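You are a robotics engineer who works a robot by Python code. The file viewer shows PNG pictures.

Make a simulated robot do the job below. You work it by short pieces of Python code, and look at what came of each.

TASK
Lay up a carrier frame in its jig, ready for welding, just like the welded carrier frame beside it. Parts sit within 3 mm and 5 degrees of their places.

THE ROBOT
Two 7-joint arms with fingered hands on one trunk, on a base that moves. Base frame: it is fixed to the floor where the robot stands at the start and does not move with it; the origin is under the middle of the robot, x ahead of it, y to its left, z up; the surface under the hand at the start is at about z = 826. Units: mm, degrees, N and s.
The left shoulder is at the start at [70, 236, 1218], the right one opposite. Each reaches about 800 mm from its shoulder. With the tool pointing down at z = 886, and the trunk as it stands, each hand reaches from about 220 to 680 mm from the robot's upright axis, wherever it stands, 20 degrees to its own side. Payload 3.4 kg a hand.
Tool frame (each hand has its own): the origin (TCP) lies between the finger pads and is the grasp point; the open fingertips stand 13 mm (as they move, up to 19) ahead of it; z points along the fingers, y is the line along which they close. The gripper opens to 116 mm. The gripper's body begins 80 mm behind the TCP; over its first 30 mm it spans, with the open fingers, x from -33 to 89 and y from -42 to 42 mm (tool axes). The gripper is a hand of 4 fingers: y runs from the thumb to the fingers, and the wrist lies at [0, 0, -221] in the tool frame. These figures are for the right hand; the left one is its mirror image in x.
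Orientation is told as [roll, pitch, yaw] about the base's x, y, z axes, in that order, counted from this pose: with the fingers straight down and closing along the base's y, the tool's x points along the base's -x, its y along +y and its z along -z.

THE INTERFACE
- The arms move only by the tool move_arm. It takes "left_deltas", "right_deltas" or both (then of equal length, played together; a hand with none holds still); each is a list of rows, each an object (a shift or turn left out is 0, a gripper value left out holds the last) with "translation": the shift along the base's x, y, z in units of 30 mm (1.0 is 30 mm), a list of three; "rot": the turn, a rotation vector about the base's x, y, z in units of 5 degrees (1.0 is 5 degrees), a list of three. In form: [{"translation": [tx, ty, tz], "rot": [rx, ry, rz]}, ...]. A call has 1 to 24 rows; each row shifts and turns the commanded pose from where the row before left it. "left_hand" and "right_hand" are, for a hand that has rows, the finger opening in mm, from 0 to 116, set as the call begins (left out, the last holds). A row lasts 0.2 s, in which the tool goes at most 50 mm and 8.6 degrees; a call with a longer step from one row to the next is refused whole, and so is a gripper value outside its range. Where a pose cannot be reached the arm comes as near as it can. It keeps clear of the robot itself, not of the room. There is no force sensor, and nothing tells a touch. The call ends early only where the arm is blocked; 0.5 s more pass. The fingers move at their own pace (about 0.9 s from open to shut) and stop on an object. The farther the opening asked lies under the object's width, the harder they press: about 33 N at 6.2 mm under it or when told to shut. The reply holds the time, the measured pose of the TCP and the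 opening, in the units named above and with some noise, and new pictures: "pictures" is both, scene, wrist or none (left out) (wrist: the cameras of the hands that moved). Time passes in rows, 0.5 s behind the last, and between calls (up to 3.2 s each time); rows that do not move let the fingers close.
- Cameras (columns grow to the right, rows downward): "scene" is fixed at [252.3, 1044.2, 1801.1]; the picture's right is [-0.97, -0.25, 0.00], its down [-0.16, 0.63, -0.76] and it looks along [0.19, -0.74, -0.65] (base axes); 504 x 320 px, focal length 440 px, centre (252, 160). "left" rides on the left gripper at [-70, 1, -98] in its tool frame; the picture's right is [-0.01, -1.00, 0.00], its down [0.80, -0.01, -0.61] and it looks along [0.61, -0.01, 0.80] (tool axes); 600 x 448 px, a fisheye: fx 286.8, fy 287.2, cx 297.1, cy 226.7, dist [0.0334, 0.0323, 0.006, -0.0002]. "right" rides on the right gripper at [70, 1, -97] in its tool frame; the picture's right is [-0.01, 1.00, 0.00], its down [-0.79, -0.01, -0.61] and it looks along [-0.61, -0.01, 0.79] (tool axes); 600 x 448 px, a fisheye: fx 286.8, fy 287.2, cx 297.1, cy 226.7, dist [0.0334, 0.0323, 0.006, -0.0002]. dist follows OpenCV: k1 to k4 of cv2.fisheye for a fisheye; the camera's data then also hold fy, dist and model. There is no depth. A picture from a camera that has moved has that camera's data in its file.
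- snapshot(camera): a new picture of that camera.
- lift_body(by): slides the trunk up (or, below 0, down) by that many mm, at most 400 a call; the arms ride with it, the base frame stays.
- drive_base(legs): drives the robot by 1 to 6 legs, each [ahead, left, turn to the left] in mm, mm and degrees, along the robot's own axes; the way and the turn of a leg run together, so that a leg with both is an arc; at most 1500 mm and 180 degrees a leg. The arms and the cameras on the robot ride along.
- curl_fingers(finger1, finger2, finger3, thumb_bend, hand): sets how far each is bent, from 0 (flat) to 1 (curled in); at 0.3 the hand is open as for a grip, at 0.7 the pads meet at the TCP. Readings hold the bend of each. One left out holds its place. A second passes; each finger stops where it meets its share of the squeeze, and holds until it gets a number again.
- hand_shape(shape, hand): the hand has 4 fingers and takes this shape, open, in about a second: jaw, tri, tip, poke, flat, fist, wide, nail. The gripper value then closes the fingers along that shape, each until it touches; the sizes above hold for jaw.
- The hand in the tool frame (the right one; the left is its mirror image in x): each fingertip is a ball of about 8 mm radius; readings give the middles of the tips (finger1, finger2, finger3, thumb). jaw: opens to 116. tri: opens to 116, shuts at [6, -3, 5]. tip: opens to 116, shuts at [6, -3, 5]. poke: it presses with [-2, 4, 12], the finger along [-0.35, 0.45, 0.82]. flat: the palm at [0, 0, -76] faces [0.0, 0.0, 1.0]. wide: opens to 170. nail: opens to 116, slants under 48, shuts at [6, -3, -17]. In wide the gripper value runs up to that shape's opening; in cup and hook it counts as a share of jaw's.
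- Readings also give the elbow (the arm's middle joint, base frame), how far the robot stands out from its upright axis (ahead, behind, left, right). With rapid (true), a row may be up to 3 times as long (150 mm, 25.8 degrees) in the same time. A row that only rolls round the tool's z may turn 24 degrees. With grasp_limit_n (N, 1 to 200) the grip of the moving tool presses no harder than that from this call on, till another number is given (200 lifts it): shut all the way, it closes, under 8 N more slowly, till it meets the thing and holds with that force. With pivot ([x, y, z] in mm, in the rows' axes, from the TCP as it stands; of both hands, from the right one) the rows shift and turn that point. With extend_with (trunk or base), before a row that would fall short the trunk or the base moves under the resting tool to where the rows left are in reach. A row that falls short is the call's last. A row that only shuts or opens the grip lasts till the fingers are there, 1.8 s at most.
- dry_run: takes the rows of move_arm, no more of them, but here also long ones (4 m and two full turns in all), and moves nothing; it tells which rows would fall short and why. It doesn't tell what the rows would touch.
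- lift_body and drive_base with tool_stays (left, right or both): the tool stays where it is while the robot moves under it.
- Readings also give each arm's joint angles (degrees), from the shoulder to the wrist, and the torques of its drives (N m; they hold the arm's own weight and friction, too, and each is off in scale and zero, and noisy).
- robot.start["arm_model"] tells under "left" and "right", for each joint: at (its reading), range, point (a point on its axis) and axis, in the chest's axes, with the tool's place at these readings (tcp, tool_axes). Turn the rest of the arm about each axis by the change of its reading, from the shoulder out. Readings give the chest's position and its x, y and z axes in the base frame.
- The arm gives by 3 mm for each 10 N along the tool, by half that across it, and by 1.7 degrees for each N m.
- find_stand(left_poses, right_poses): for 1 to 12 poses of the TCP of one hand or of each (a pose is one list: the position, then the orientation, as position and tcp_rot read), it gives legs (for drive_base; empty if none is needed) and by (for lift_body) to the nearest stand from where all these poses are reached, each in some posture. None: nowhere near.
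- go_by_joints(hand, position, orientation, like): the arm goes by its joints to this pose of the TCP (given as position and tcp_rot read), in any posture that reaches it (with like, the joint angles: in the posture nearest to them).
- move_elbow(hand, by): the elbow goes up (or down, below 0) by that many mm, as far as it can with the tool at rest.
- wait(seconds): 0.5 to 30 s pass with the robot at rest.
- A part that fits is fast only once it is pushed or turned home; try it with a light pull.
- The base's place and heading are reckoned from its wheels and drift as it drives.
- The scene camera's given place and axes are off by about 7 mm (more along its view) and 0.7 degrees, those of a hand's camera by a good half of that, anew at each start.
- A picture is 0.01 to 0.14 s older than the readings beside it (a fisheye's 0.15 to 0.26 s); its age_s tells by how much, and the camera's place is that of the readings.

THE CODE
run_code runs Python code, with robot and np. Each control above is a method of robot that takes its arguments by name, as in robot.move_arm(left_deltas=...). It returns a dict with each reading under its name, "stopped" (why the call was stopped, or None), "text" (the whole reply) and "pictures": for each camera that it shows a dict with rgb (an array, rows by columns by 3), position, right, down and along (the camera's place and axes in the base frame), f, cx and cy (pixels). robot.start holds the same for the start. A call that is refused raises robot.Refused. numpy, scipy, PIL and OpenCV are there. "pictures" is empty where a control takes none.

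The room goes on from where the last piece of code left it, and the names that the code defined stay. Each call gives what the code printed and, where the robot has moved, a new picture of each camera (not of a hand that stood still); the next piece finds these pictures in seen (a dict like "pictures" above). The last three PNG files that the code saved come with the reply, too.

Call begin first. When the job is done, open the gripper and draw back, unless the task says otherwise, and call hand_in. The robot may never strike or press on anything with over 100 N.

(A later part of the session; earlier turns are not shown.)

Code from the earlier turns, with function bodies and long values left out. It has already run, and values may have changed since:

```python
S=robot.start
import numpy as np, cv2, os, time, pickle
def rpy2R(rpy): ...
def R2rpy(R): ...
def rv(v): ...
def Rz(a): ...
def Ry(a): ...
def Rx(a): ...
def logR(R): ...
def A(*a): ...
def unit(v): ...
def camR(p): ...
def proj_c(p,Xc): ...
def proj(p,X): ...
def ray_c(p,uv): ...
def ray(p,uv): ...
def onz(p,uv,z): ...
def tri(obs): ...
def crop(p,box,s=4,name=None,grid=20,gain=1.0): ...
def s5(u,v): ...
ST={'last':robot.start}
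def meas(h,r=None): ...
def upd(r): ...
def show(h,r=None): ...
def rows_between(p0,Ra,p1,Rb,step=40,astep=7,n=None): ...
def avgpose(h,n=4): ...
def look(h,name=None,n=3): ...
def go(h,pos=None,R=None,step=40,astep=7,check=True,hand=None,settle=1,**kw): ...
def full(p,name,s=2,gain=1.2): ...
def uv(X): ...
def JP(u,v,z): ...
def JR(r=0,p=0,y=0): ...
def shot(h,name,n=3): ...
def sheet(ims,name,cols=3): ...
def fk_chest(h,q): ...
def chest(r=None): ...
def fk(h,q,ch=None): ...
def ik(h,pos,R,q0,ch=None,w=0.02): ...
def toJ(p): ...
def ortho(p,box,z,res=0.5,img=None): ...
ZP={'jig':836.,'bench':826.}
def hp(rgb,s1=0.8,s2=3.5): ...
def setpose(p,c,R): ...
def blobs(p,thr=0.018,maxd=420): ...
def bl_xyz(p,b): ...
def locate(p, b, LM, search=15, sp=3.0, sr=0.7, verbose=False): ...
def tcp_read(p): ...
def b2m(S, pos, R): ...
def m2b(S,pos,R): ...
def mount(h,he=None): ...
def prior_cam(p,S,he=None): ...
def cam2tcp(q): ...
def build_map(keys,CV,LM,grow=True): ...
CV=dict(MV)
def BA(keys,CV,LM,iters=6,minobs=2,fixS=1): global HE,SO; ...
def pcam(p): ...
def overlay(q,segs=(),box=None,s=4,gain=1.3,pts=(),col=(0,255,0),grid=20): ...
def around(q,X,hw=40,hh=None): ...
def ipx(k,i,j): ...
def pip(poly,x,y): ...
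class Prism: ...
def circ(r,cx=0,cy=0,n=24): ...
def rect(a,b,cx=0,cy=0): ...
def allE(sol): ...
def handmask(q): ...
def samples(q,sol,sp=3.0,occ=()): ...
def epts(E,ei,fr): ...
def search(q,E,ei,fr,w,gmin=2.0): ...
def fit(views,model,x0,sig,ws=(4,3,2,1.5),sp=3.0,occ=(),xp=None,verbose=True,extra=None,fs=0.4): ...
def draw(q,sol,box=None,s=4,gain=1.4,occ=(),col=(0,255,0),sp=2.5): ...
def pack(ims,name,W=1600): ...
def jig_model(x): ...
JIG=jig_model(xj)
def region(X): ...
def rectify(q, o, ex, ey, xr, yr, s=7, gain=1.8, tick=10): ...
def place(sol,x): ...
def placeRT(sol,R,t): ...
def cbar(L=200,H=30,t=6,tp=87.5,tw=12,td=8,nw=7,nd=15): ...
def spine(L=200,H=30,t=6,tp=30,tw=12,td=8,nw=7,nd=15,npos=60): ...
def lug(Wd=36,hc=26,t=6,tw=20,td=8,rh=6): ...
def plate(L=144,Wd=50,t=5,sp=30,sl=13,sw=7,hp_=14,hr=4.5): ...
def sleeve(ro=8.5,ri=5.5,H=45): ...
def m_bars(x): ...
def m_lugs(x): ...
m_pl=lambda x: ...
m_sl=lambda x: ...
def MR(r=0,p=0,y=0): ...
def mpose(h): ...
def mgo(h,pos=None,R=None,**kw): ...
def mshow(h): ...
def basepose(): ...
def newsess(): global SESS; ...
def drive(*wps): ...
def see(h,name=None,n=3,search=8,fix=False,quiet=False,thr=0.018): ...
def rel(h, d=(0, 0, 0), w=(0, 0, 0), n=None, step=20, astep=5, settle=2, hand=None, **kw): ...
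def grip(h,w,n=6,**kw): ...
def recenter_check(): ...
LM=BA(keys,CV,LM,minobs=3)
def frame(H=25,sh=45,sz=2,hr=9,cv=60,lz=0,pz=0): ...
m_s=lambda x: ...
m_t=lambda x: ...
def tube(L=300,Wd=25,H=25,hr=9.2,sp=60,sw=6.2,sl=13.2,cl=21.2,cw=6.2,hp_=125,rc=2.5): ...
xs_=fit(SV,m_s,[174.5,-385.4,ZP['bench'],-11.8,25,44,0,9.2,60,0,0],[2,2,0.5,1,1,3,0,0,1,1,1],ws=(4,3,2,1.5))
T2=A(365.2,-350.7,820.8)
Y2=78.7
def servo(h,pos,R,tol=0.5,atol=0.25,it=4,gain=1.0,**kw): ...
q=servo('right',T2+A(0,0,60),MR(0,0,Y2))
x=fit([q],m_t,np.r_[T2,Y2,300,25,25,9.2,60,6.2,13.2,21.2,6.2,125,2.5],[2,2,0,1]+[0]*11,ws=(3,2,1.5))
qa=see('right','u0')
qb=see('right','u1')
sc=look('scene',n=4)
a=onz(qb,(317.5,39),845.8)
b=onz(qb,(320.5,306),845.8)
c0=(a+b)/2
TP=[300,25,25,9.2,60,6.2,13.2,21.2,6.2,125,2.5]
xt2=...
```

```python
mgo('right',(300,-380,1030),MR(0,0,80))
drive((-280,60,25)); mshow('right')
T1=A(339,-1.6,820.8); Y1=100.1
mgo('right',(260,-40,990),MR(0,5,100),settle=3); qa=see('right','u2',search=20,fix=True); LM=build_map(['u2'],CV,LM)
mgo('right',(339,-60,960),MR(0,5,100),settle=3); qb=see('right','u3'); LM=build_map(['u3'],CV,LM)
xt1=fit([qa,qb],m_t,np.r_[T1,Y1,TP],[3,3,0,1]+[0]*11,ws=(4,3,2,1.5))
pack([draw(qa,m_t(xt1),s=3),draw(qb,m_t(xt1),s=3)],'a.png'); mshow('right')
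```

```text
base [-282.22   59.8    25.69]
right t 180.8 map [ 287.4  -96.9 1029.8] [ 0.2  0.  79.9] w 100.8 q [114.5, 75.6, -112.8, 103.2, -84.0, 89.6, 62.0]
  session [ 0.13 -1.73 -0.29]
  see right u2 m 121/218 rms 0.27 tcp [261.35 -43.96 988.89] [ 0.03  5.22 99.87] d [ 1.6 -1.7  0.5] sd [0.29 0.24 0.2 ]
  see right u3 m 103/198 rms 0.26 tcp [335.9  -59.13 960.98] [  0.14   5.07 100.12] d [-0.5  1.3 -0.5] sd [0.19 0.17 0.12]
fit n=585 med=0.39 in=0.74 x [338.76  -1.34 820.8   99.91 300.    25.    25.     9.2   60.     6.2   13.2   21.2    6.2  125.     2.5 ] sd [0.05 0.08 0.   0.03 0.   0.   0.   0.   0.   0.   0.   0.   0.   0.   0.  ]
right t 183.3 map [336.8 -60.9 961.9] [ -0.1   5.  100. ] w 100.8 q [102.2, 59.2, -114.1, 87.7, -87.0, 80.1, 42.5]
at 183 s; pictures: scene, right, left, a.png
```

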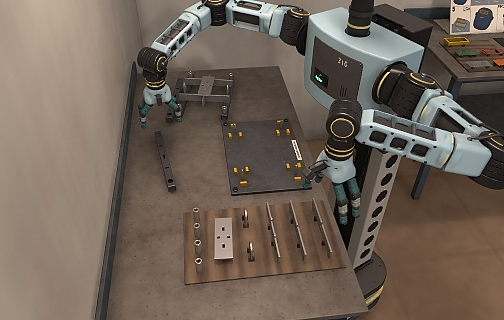

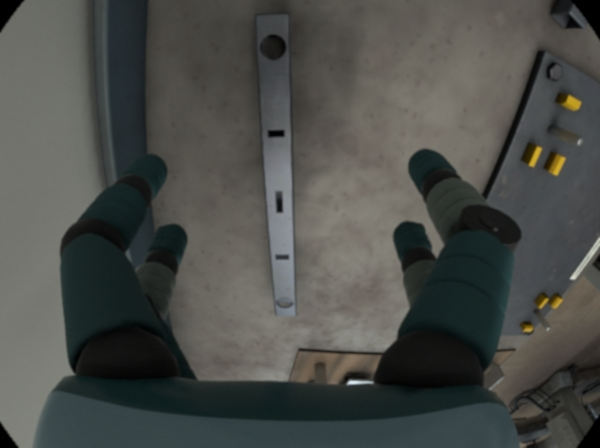

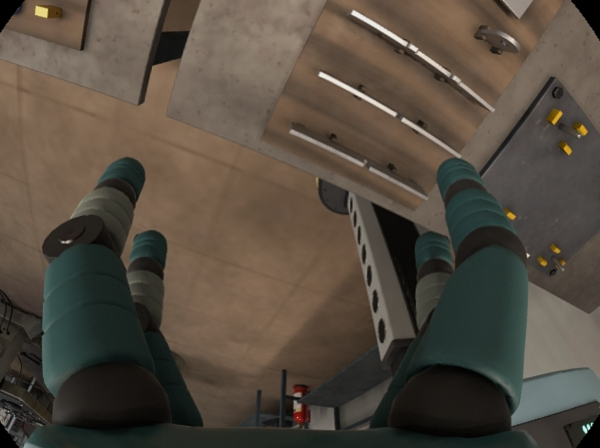

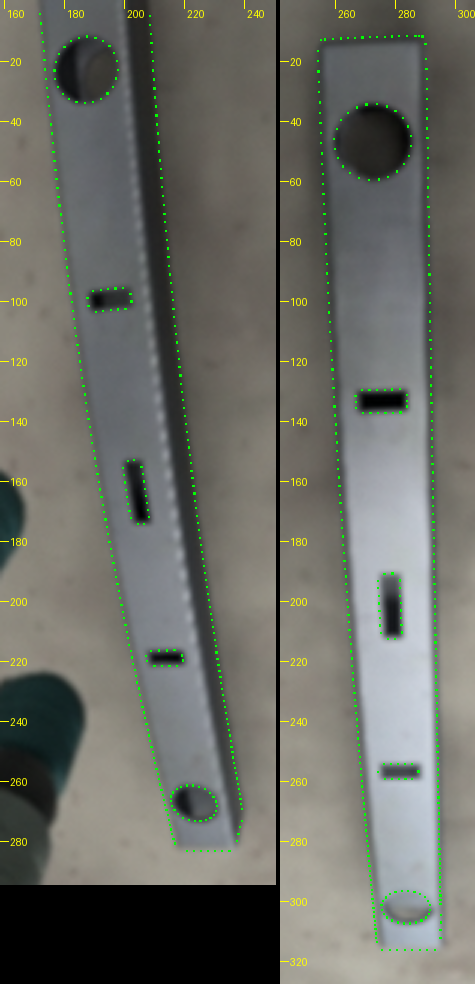

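```python
T1=xt1[:3].copy(); Y1=xt1[3]
mgo('right',T1+A(0,0,110),MR(0,0,Y1),hand=50,settle=3)
mgo('right',T1+A(0,0,50),MR(0,0,Y1),step=15,settle=3)
q=servo('right',T1+A(0,0,50),MR(0,0,Y1),it=2)
x=fit([q],m_t,np.r_[T1,Y1,TP],[2,2,0,1]+[0]*11,ws=(3,2,1.5))
pack([draw(q,m_t(x),box=(100,0,500,380),s=2)],'a.png')
```

```text
servo 67 err [-1.04 -0.44 -0.62] [ 0.17  0.   -0.11]
  servo 67 err [-0.46 -0.49 -0.17] [ 0.19  0.06 -0.15]
fit n=344 med=0.38 in=0.69 x [338.33  -1.33 820.8   99.91 300.    25.    25.     9.2   60.     6.2   13.2   21.2    6.2  125.     2.5 ] sd [0.04 0.06 0.   0.03 0.   0.   0.   0.   0.   0.   0.   0.   0.   0.   0.  ]
at 187 s; pictures: scene, right, a.png
```

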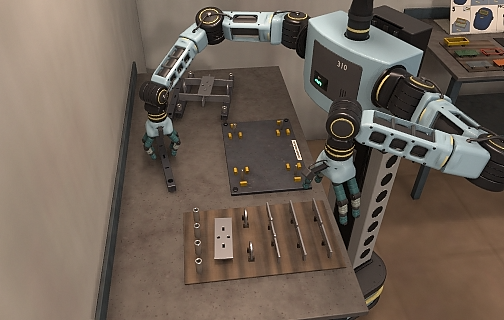

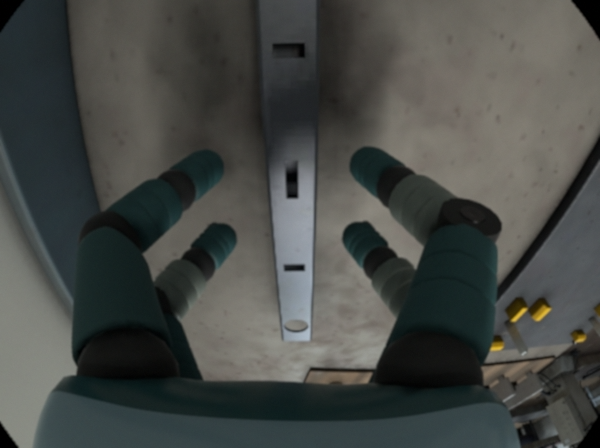

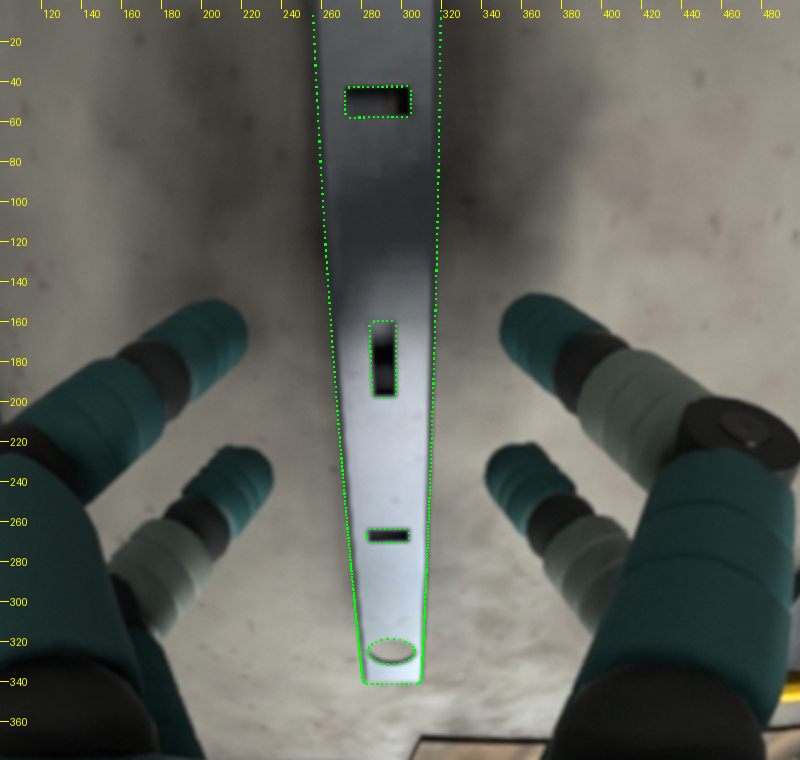

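```python
rel('right',(-0.4,-0.4,-32.5),step=8,settle=3)
q=servo('right',T1+A(0,0,17.5),MR(0,0,Y1),it=1,tol=0.8)
x=fit([q],m_t,np.r_[T1,Y1,TP],[2,2,0,1]+[0]*11,ws=(3,2,1.5)); print(ST['fit'])
if ST['fit'][0]>100 and abs(x[:2]-T1[:2]).max()<2:
    grip('right',0,n=8); q1=see('right'); print(ST['last']['right_joint torques'])
    rel('right',(0,0,24),step=6,settle=3); q2=see('right'); print(ST['last']['right_joint torques'],ST['last']['right_fingertips'],ST['last']['right_grip_width'])
    m6=lambda x: place(tube(),x)
    for qq,dz in ((q1,0),(q2,24)): 
        x=fit([qq],lambda x: placeRT(tube(),rv(x[3:])@Rz(Y1),x[:3]),np.r_[T1+A(0,0,dz),0,0,0],[2,2,3,2,2,2],ws=(5,3,2,1.5))
    pack([draw(q2,placeRT(tube(),rv(x[3:])@Rz(Y1),x[:3]),box=(100,0,500,380),s=2)],'a.png')
```

```text
servo 44 err [-0.75 -0.12  0.05] [ 0.11  0.   -0.13]
fit n=402 med=0.38 in=0.67 x [338.31  -1.41 820.8  100.01 300.    25.    25.     9.2   60.     6.2   13.2   21.2    6.2  125.     2.5 ] sd [0.03 0.04 0.   0.03 0.   0.   0.   0.   0.   0.   0.   0.   0.   0.   0.  ]
(402, 0.3798277780938526, 0.6691542288557214)
  grip right 19.9 [[18.4, 18.2, 3.9], [-18.5, 19.1, 4.4], [-19.5, -14.7, 3.5], [18.7, -14.3, 3.4]]
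  see right None m 47/72 rms 0.23 tcp [339.6   -1.13 837.28] [  0.06   0.09 100.07] d [ 0.5  0.  -0.7] sd [0.1  0.1  0.06]
[13.97, 0.89, 6.07, -2.01, -0.07, 0.22, 0.05]
  see right None m 66/103 rms 0.22 tcp [339.22  -3.33 861.85] [  0.02   0.19 100.05] d [-0.2  1.  -0.8] sd [0.12 0.09 0.07]
[14.07, -0.42, 6.96, -2.21, -0.02, 0.06, 0.01] [[18.4, 18.2, 3.9], [-18.5, 19.1, 4.4], [-19.5, -14.7, 3.5], [18.7, -14.3, 3.4]] 19.8
fit n=375 med=0.35 in=0.70 x [338.29  -1.74 821.51  -0.28  -0.88  -0.  ] sd [0.26 0.08 0.13 0.15 0.68 0.02]
fit n=355 med=0.17 in=0.86 x [341.     0.21 841.77   2.12  -8.88   0.08] sd [0.27 0.11 0.21 0.13 0.7  0.02]
at 194 s; pictures: scene, right, a.png
```

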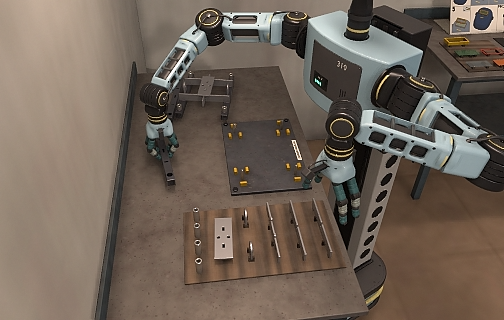

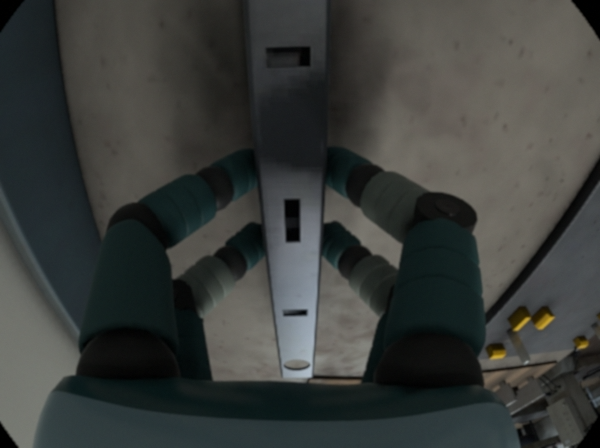

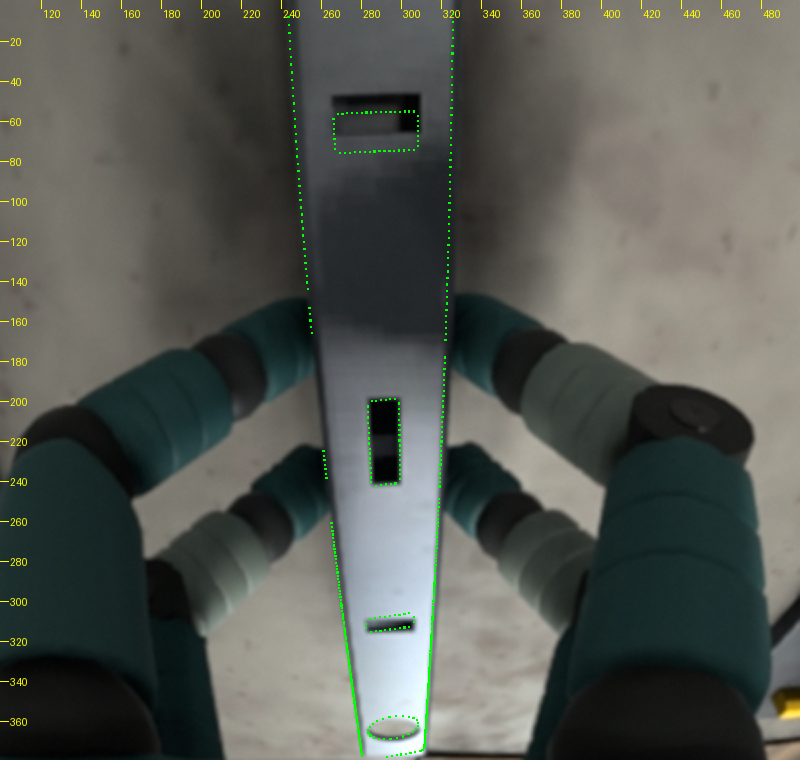

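```python
h11=r'''
def toolcam(q):
    t,Rm=mount(q['hand']); return setpose(q,t,Rm)
def inhand(q,sol,G,sig=(2,2,2,2,2,2),ws=(5,3,2,1.5),verbose=True,**kw):
    # G=(R,t): part pose in the tool frame
    qt=toolcam(q); m=lambda x: placeRT(sol,rv(x[3:])@G[0],x[:3])
    x=fit([qt],m,np.r_[G[1],0,0,0],sig,ws=ws,verbose=False,**kw); G2=(rv(x[3:])@G[0],x[:3].copy())
    if verbose: print('  inhand n=%d med=%.2f in=%.2f'%ST['fit'],'t',x[:3],'dw',x[3:],'sd',ST['sd'])
    return G2
def G_of(q,R,t): return q['TR'].T@R, q['TR'].T@(t-q['T'])
def P_of(q,G): return q['TR']@G[0], q['T']+q['TR']@G[1]
def tcp_for(G,R,t):
    Rt=R@G[0].T; return A(*t)-Rt@G[1],Rt
'''
open('h11.py','w').write(h11); exec(h11)
G0=G_of(q1,Rz(100.0),A(338.3,-1.5,820.8)); print(G0[1])
G=inhand(q1,tube(),G0,sig=(2,2,2,1,2,2)); G=inhand(q2,tube(),G,sig=(2,2,2,1,2,2))
R,t=P_of(q2,G); print(t,logR(R@Rz(-100)))
pack([draw(toolcam(q2),placeRT(tube(),*G),box=(100,0,500,380),s=2)],'a.png')
```

```text
[ 0.11  1.33 16.49]
  inhand n=376 med=0.34 in=0.70 t [ 0.34  1.55 15.72] dw [0.38 0.41 0.09] sd [0.06 0.22 0.13 0.59 0.08 0.02]
  inhand n=369 med=0.32 in=0.76 t [ 0.16  1.44 16.18] dw [ 0.12 -0.24 -0.16] sd [0.07 0.22 0.13 0.56 0.08 0.02]
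[337.83  -3.8  845.67] [-0.17 -0.59  0.05]
at 194 s; pictures: a.png
```

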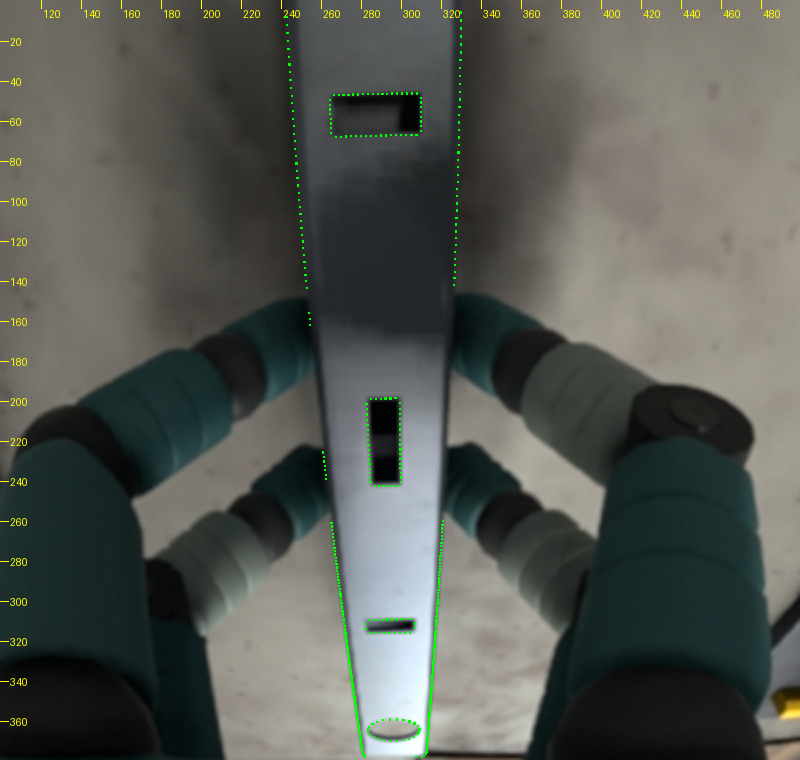

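```python
mgo('right',(300,10,1000),MR(0,0,100),step=20)
drive((-389,34,25.7),(-389,34,0)); mshow('right')
ZJ=ZP['jig']
Tt,Rt=tcp_for(G,Rz(90),(87.5,0,ZJ+100))
mgo('right',Tt,Rt,step=25,settle=3); q=see('right','p0',search=20,fix=True); G=inhand(q,tube(),G,sig=(2,2,2,.5,2,2)); mshow('right')
```

```text
base [-389.17   33.54    0.2 ]
right t 200.5 map [ 115.5 -258.5 1000.9] [ 0.   0.1 74.6] w 19.9 q [106.8, 55.9, -110.3, 94.4, -81.3, 83.1, 51.8]
  session [-0.76 -2.46 -0.44]
  see right p0 m 94/187 rms 0.18 tcp [ 86.75  -1.66 947.84] [ 0.67  0.21 89.87] d [-1.  -0.9  0.4] sd [0.14 0.21 0.07]
  inhand n=366 med=0.23 in=0.82 t [-0.04  1.2  16.68] dw [-0.06 -0.4   0.01] sd [0.06 0.16 0.11 0.43 0.08 0.02]
right t 204.0 map [ 87.1  -1.5 947.3] [ 0.6  0.2 89.9] w 20.1 q [97.6, 18.4, -106.4, 87.9, -81.7, 76.6, 67.4]
at 204 s; pictures: scene, right, left
```

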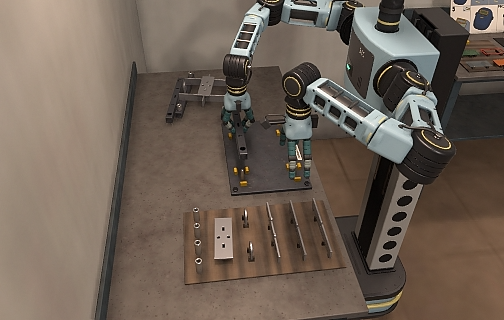

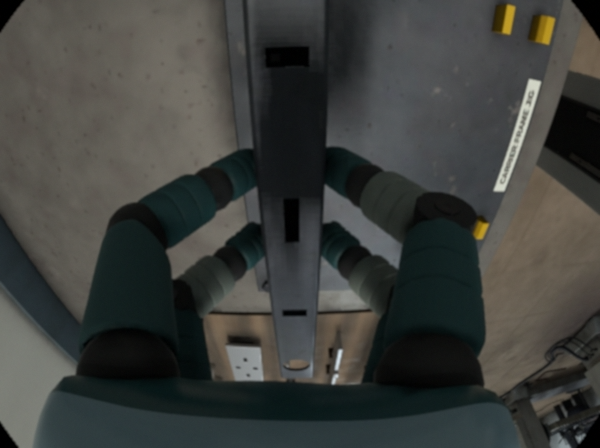

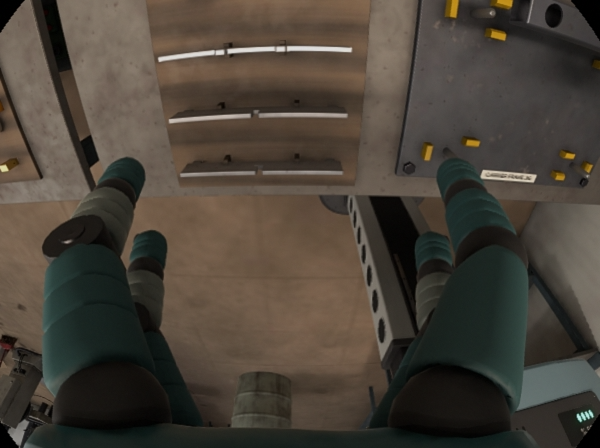

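```python
mgo('left',(0,220,980),MR(0,0,130),settle=3)
def servo_part(h,sol,R,t,tol=0.35,atol=0.15,it=5,refit=True,sig=(1,1,1,.3,1,1),gain=1.0,axes=(1,1,1),**kw):
    global G
    for i in range(it+1):
        q=see(h,n=2,quiet=True,**kw)
        if refit: G=inhand(q,sol,G,sig=sig,ws=(3,2,1.5),verbose=False)
        Rp,tp=P_of(q,G); e=(A(*t)-tp)*axes; w=logR(R@Rp.T); print('  sp m%d'%q['nm'],'fit %d %.2f %.2f'%ST['fit'],'part',tp,'err',e,w)
        if (abs(e[:2]).max()<tol and abs(e[2])<2*tol and abs(w).max()<atol) or i==it: break
        Tt,Rt=tcp_for(G,R,tp+e); rel(h,(Tt-q['T'])*gain,w*gain,settle=3)
    return q
rel('right',(0,0,-50),step=12)
q=servo_part('right',tube(),Rz(90),(87.5,0,ZJ+46),tol=0.5,atol=0.25)
ql=see('left'); Rp,tp=P_of(q,G)
x=fit([ql],lambda x: placeRT(tube(),rv(x[3:])@Rp,x[:3]),np.r_[tp,0,0,0],[1,1,1,1,1,1],ws=(3,2,1.5))
pack([draw(ql,placeRT(tube(),Rp,tp)+JIG,box=(100,60,500,330),s=3.5)],'a.png')
```

```text
sp m75 fit 355 0.21 0.85 part [ 86.78  -3.25 882.7 ] err [ 0.72  3.25 -3.93] [-0.39 -0.27 -0.02]
  sp m77 fit 349 0.22 0.85 part [ 88.27  -0.83 875.92] err [-0.77  0.83  2.86] [-0.44  0.15 -0.21]
  sp m77 fit 353 0.19 0.85 part [ 87.29   0.6  878.62] err [ 0.21 -0.6   0.15] [ 0.1   0.06 -0.23]
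  sp m76 fit 353 0.21 0.84 part [ 86.54   0.41 878.8 ] err [ 0.96 -0.41 -0.03] [ 0.14 -0.05  0.27]
  sp m74 fit 357 0.22 0.83 part [ 87.72   0.16 878.82] err [-0.22 -0.16 -0.05] [ 0.1  -0.08  0.26]
  sp m76 fit 357 0.25 0.84 part [ 87.69   0.08 878.88] err [-0.19 -0.08 -0.11] [-0.34 -0.05 -0.22]
  see left None m 107/171 rms 0.19 tcp [ -0.06 218.01 977.86] [  0.18   0.05 130.12] d [ 0.6  0.6 -0.5] sd [0.21 0.2  0.2 ]
fit n=134 med=0.20 in=0.78 x [ 87.83  -0.39 879.24  -0.37   0.12  -0.06] sd [0.4  0.67 0.47 0.27 0.61 0.21]
at 215 s; pictures: scene, right, left, a.png
```

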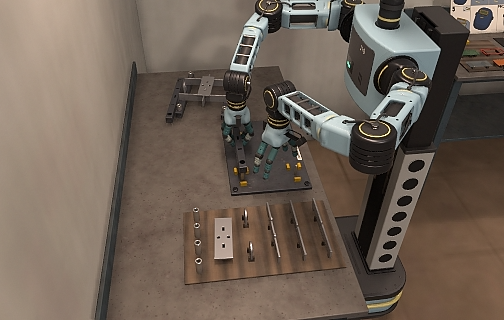

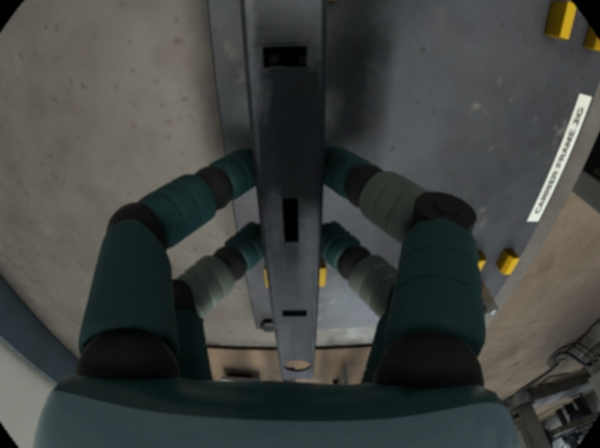

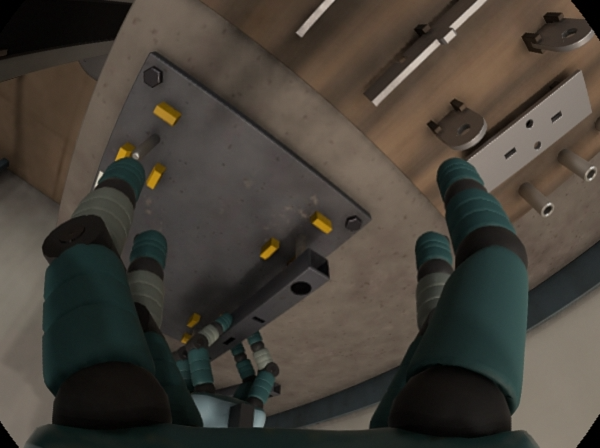

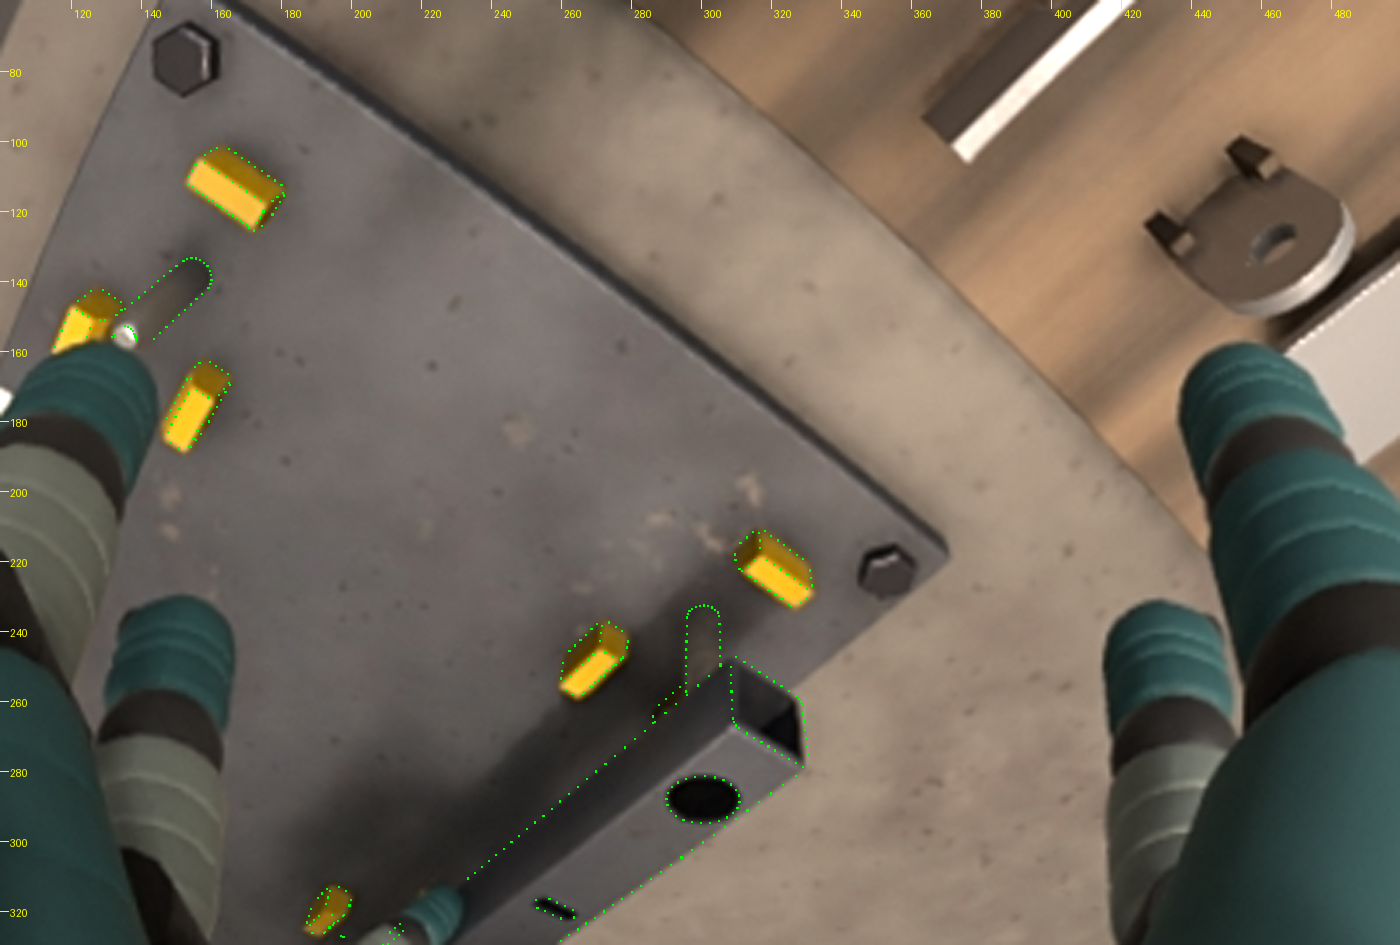

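```python
def tq(h): return np.array(ST['last'][h+'_joint torques'])
rel('right',(0,0,-28),step=5,settle=3); print(tq('right'))
q=servo_part('right',tube(),Rz(90),(87.5,0,ZJ+17),tol=0.5,atol=0.3,it=3,gain=0.7)
Rp,tp=P_of(q,G)
if abs(tp[2]-ZJ-17)<2:
    rel('right',(0,0,-11),step=3,settle=3); print(tq('right'))
    q=servo_part('right',tube(),Rz(90),(87.5,0,ZJ+6),it=0)
ql=see('left'); Rp,tp=P_of(q,G)
pack([draw(ql,placeRT(tube(),Rp,tp)+JIG,box=(150,160,400,350),s=4)],'a.png')
```

```text
[14.18  0.03  7.28 -1.82  0.02  0.09  0.02]
  sp m61 fit 361 0.37 0.65 part [ 87.68  -0.36 851.55] err [-0.18  0.36 -1.78] [-0.18 -0.1  -0.23]
  sp m58 fit 357 0.38 0.68 part [ 86.98   0.57 849.71] err [ 0.52 -0.57  0.07] [-0.29 -0.12 -0.28]
  sp m53 fit 345 0.41 0.71 part [ 88.35  -0.03 850.29] err [-0.85  0.03 -0.52] [0.11 0.2  0.11]
  sp m53 fit 351 0.35 0.70 part [ 87.32  -0.2  849.28] err [0.18 0.2  0.5 ] [-0.1   0.1   0.02]
[14.68  0.75  6.98 -2.2  -0.26  0.04  0.03]
  sp m50 fit 351 0.44 0.71 part [ 88.19   0.11 838.1 ] err [-0.69 -0.11  0.67] [0.93 0.   0.31]
  see left None m 117/167 rms 0.19 tcp [ -0.33 218.09 977.95] [  0.15   0.06 130.12] d [ 0.5  0.6 -0.6] sd [0.2  0.2  0.19]
at 221 s; pictures: scene, right, a.png
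```

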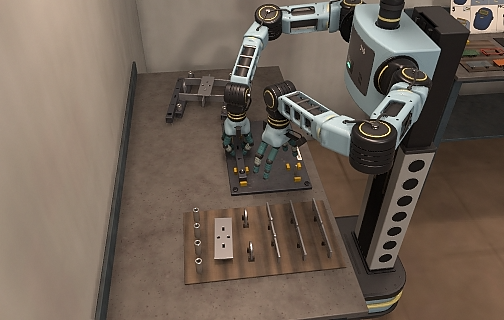

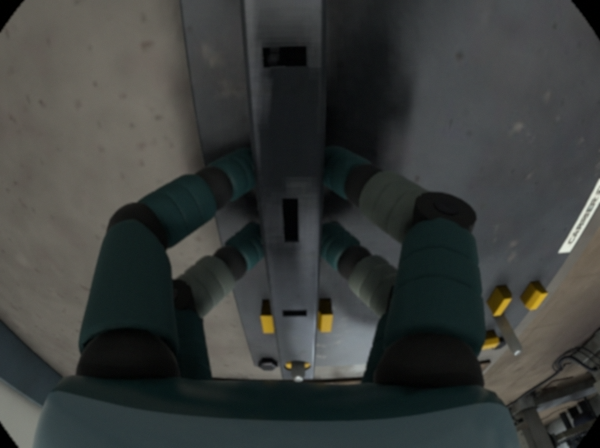

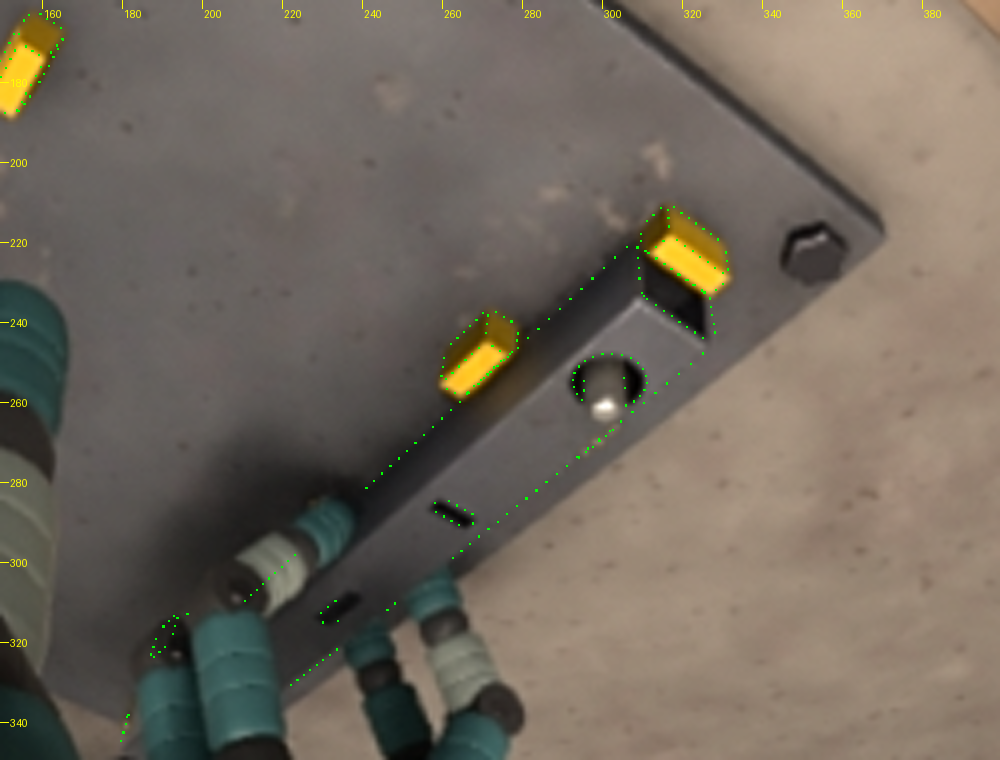

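```python
rel('right',(-0.7,0,0),(0,0,0.15),settle=3); print(tq('right'))
q=servo_part('right',tube(),Rz(90),(87.5,0,ZJ+5),it=0)
rel('right',(0,0,-3),step=1.5,settle=3); print(tq('right'))
q=servo_part('right',tube(),Rz(90),(87.5,0,ZJ),it=0)
rel('right',(0,0,-2),step=1,settle=3); print(tq('right'))
q=servo_part('right',tube(),Rz(90),(87.5,0,ZJ),it=0)
```

```text
[14.6  -0.3   7.05 -1.83  0.04  0.08  0.01]
  sp m53 fit 359 0.46 0.68 part [ 87.57  -0.11 838.08] err [-0.07  0.11 -0.3 ] [ 0.91 -0.03  0.3 ]
[13.64 -0.53  6.79 -1.12  0.37  0.24  0.03]
  sp m49 fit 344 0.38 0.72 part [ 87.21  -0.19 835.51] err [ 0.29  0.19 -2.74] [ 0.87 -0.02  0.32]
[14.48 -0.95  7.14 -1.72  0.04  0.02  0.03]
  sp m46 fit 345 0.39 0.69 part [ 87.36   0.41 833.5 ] err [ 0.14 -0.41 -0.73] [ 0.73 -0.08  0.26]
at 224 s; pictures: scene, right
```

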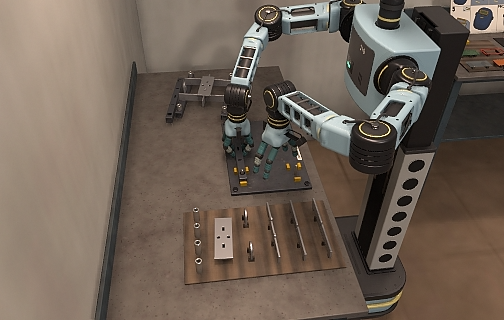

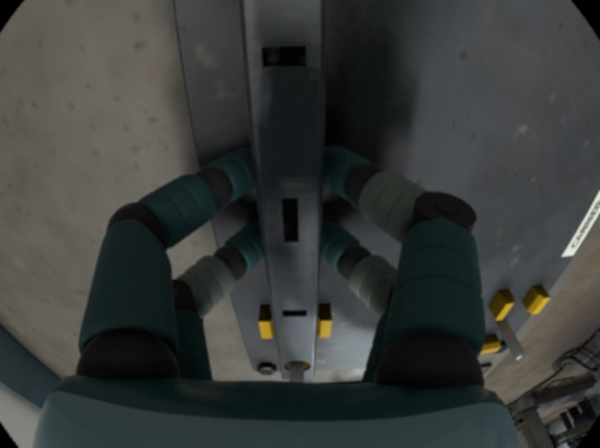

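```python
rel('right',(0,0,-1.2),(0.5,0,0),settle=3); print(tq('right'))
q=servo_part('right',tube(),Rz(90),(87.5,0,ZJ),it=0)
grip('right',48,n=5)
rel('right',(0,0,60),step=15)
mgo('right',(80,-110,960),MR(0,5,90),hand=100,settle=3); qr=see('right','p1'); ql=see('left','p2')
def measure(views,sol,R,t,sig=(1,1,1,1,1,1),occ=(),ws=(3,2,1.5,1.2),name=''):
    x=fit(views,lambda x: placeRT(sol,rv(x[3:])@R,x[:3]),np.r_[t,0,0,0],sig,ws=ws,occ=occ,verbose=False)
    print(name,'n=%d med=%.2f in=%.2f'%ST['fit'],'off',x[:3]-A(*t),'rot',x[3:],'sd',ST['sd']); return rv(x[3:])@R,x[:3]
RF=measure([qr,ql],tube(),Rz(90),(87.5,0,ZJ),occ=JIG,name='far rail')
pack([draw(ql,placeRT(tube(),*RF)+JIG,box=(150,160,400,400),s=3.5),draw(qr,placeRT(tube(),*RF)+JIG,box=(200,20,400,360),s=3)],'a.png')
```

```text
[13.71 -0.82  6.58 -1.93  0.03  0.03  0.01]
  sp m42 fit 347 0.45 0.67 part [ 87.54   0.7  832.2 ] err [-0.04 -0.7   0.57] [-0.05 -0.01  0.18]
  grip right 48.7 [[19.4, 31.8, 5.7], [-19.2, 32.1, 5.2], [-18.9, -31.8, 5.5], [18.8, -33.1, 4.5]]
  see right p1 m 128/209 rms 0.22 tcp [  77.88 -110.87  961.23] [ 0.11  4.61 89.94] d [ 0.8 -0.9 -1. ] sd [0.15 0.14 0.09]
  see left p2 m 109/149 rms 0.18 tcp [ -0.32 217.44 978.26] [  0.13   0.04 130.14] d [ 0.2  0.  -0.4] sd [0.21 0.22 0.2 ]
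far rail n=386 med=0.37 in=0.72 off [-0.31  0.35 -0.39] rot [-0.25  1.14 -0.06] sd [0.12 0.11 0.15 0.09 0.36 0.04]
at 229 s; pictures: scene, right, a.png
```

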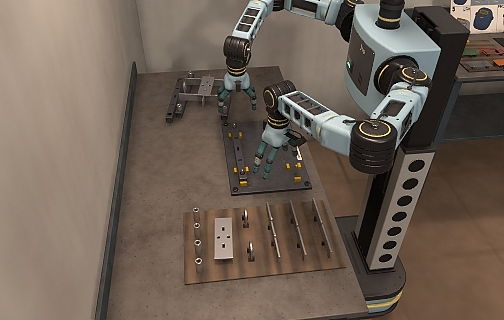

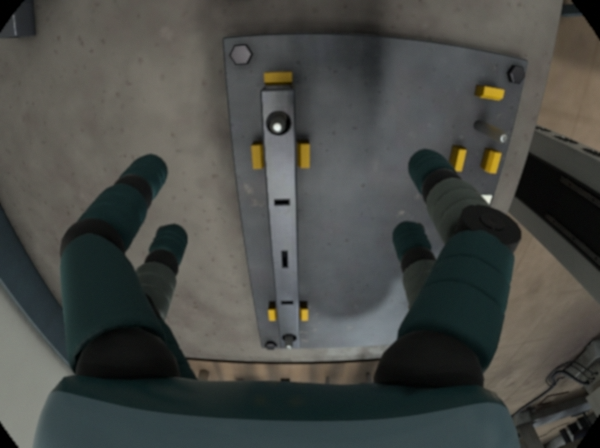

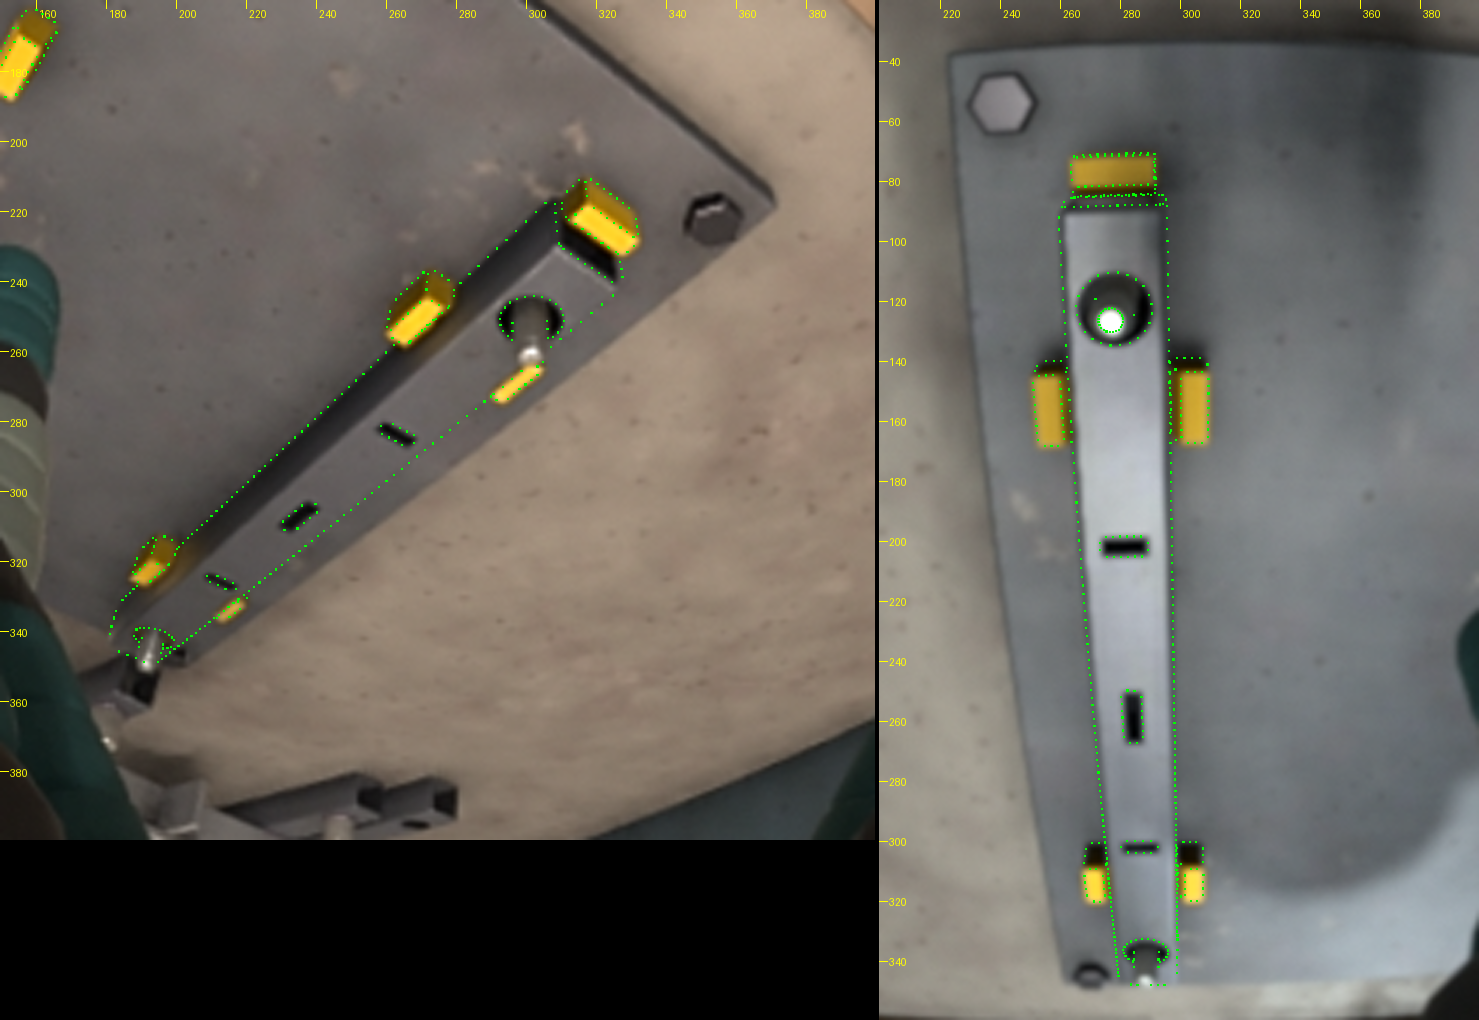

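```python
mgo('left',(-20,300,1060),MR(0,0,60)); mgo('right',(40,-200,1040),MR(0,0,55))
drive((-389,34,25),(-280,-130,25)); mshow('right')
mgo('right',(300,-200,990),MR(0,10,80),settle=3); qa=see('right','u4',search=20,fix=True)
mgo('right',(322,-270,950),MR(0,5,80),settle=3); qb=see('right','u5')
xt2=fit([qa,qb],m_t,xt2,[3,3,0,1]+[0]*11,ws=(4,3,2,1.5),occ=m_s(xs_))
pack([draw(qb,m_t(xt2)+m_s(xs_),box=(150,0,500,300),s=3)],'a.png'); mshow('right')
```

```text
base [-281.33 -136.35   24.25]
right t 238.9 map [ 207.1 -173.2 1040.3] [ 0.  -0.1 79.4] w 100.7 q [112.8, 59.6, -108.0, 114.2, -79.0, 86.9, 87.2]
  session [-1.46 -3.15 -0.27]
  see right u4 m 129/241 rms 0.20 tcp [ 299.08 -201.6   989.77] [-0.11  9.79 79.96] d [0.2 0.2 0.7] sd [0.17 0.21 0.11]
  see right u5 m 81/179 rms 0.22 tcp [ 321.11 -268.36  950.3 ] [-0.05  5.14 79.94] d [-0.1  1.2  0.3] sd [0.16 0.17 0.12]
fit n=215 med=0.36 in=0.77 x [ 302.45 -376.06  820.8    80.82  300.     25.     25.      9.2    60.      6.2    13.2    21.2     6.2   125.      2.5 ] sd [0.13 0.08 0.   0.08 0.   0.   0.   0.   0.   0.   0.   0.   0.   0.   0.  ]
right t 242.1 map [ 321.9 -269.9  950.6] [-0.2  5.2 80. ] w 100.7 q [101.0, 60.2, -112.8, 88.9, -86.8, 81.2, 61.5]
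at 242 s; pictures: scene, right, left, a.png
```

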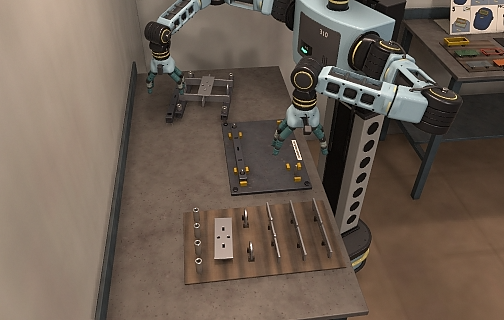

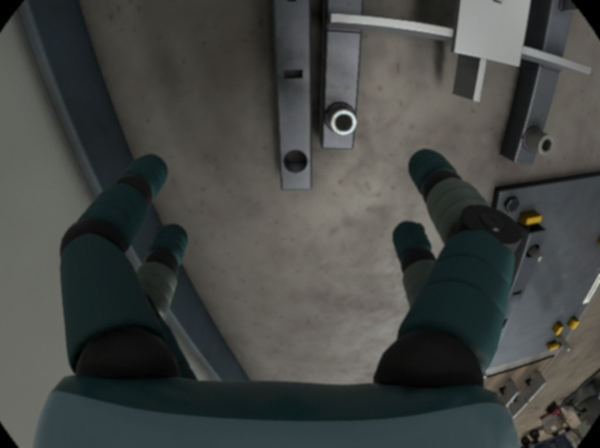

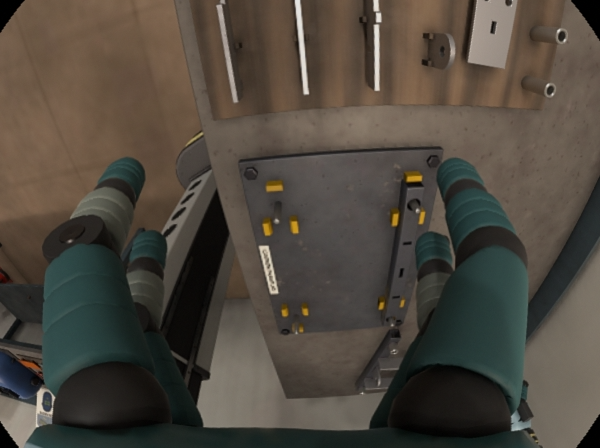

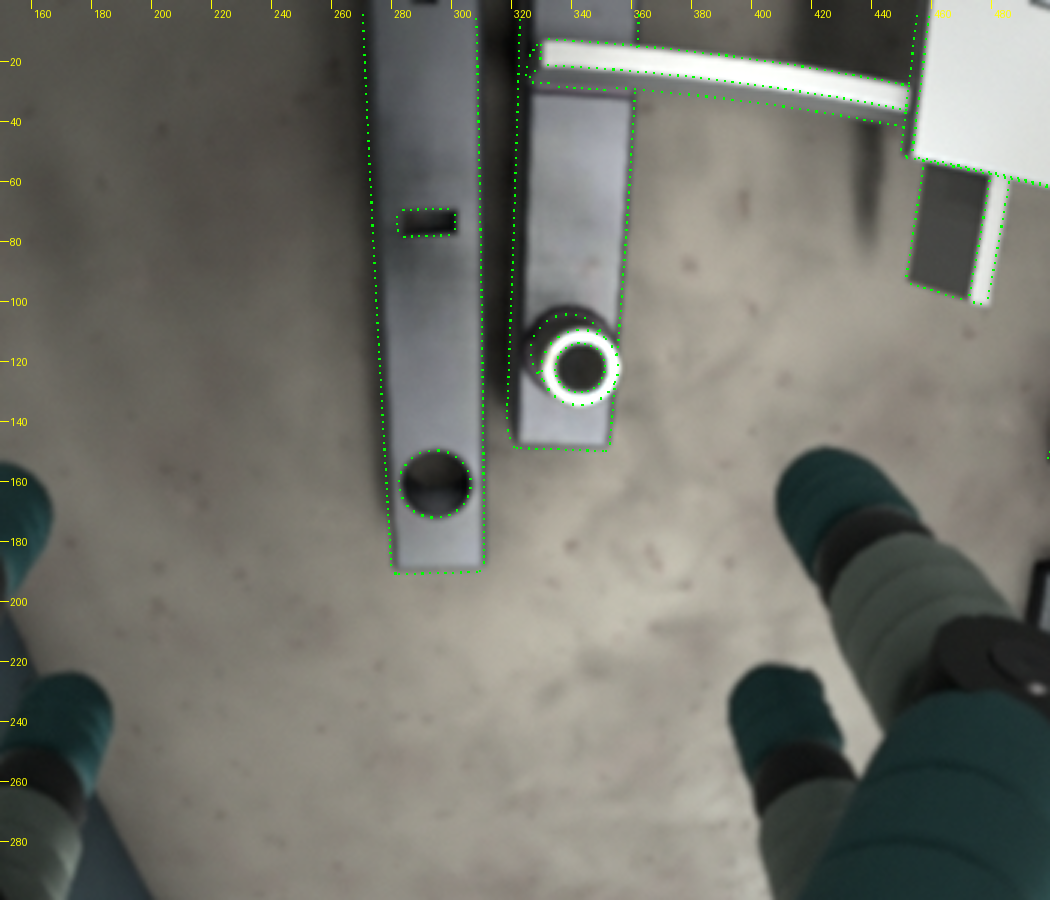

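```python
T2=xt2[:3].copy(); Y2=80.6; ax=Rz(Y2)@A(1,0,0)
P=T2+156*ax
mgo('right',P+A(0,0,100),MR(0,0,Y2),hand=42,settle=3)
mgo('right',P+A(0,0,52),MR(0,0,Y2),step=15,settle=3)
q=servo('right',P+A(0,0,50),MR(0,0,Y2),it=2,tol=0.8,atol=0.4)
x=fit([q],m_t,xt2,[2,2,0,1]+[0]*11,ws=(3,2,1.5),occ=m_s(xs_))
if ST['fit'][0]>60 and abs(x[:2]-T2[:2]).max()<3:
    rel('right',(0,0,-32),step=8,settle=3); q=servo('right',P+A(0,0,18),MR(0,0,Y2),it=1,tol=0.9,atol=0.4)
pack([draw(q,m_t(x)+m_s(xs_),box=(100,0,560,330),s=2.5)],'a.png')
```

```text
servo 51 err [-1.8   1.65 -1.52] [-0.19  0.07  0.2 ]
  servo 45 err [ 0.02 -0.48  0.71] [ 0.32  0.01 -0.23]
fit n=136 med=0.37 in=0.67 x [ 304.06 -376.94  820.8    81.69  300.     25.     25.      9.2    60.      6.2    13.2    21.2     6.2   125.      2.5 ] sd [0.2  0.08 0.   0.1  0.   0.   0.   0.   0.   0.   0.   0.   0.   0.   0.  ]
  servo 26 err [-0.13  0.71  1.34] [ 0.18 -0.07 -0.14]
  servo 27 err [-0.13 -0.84 -0.01] [ 0.23 -0.06 -0.11]
at 249 s; pictures: scene, right, a.png
```

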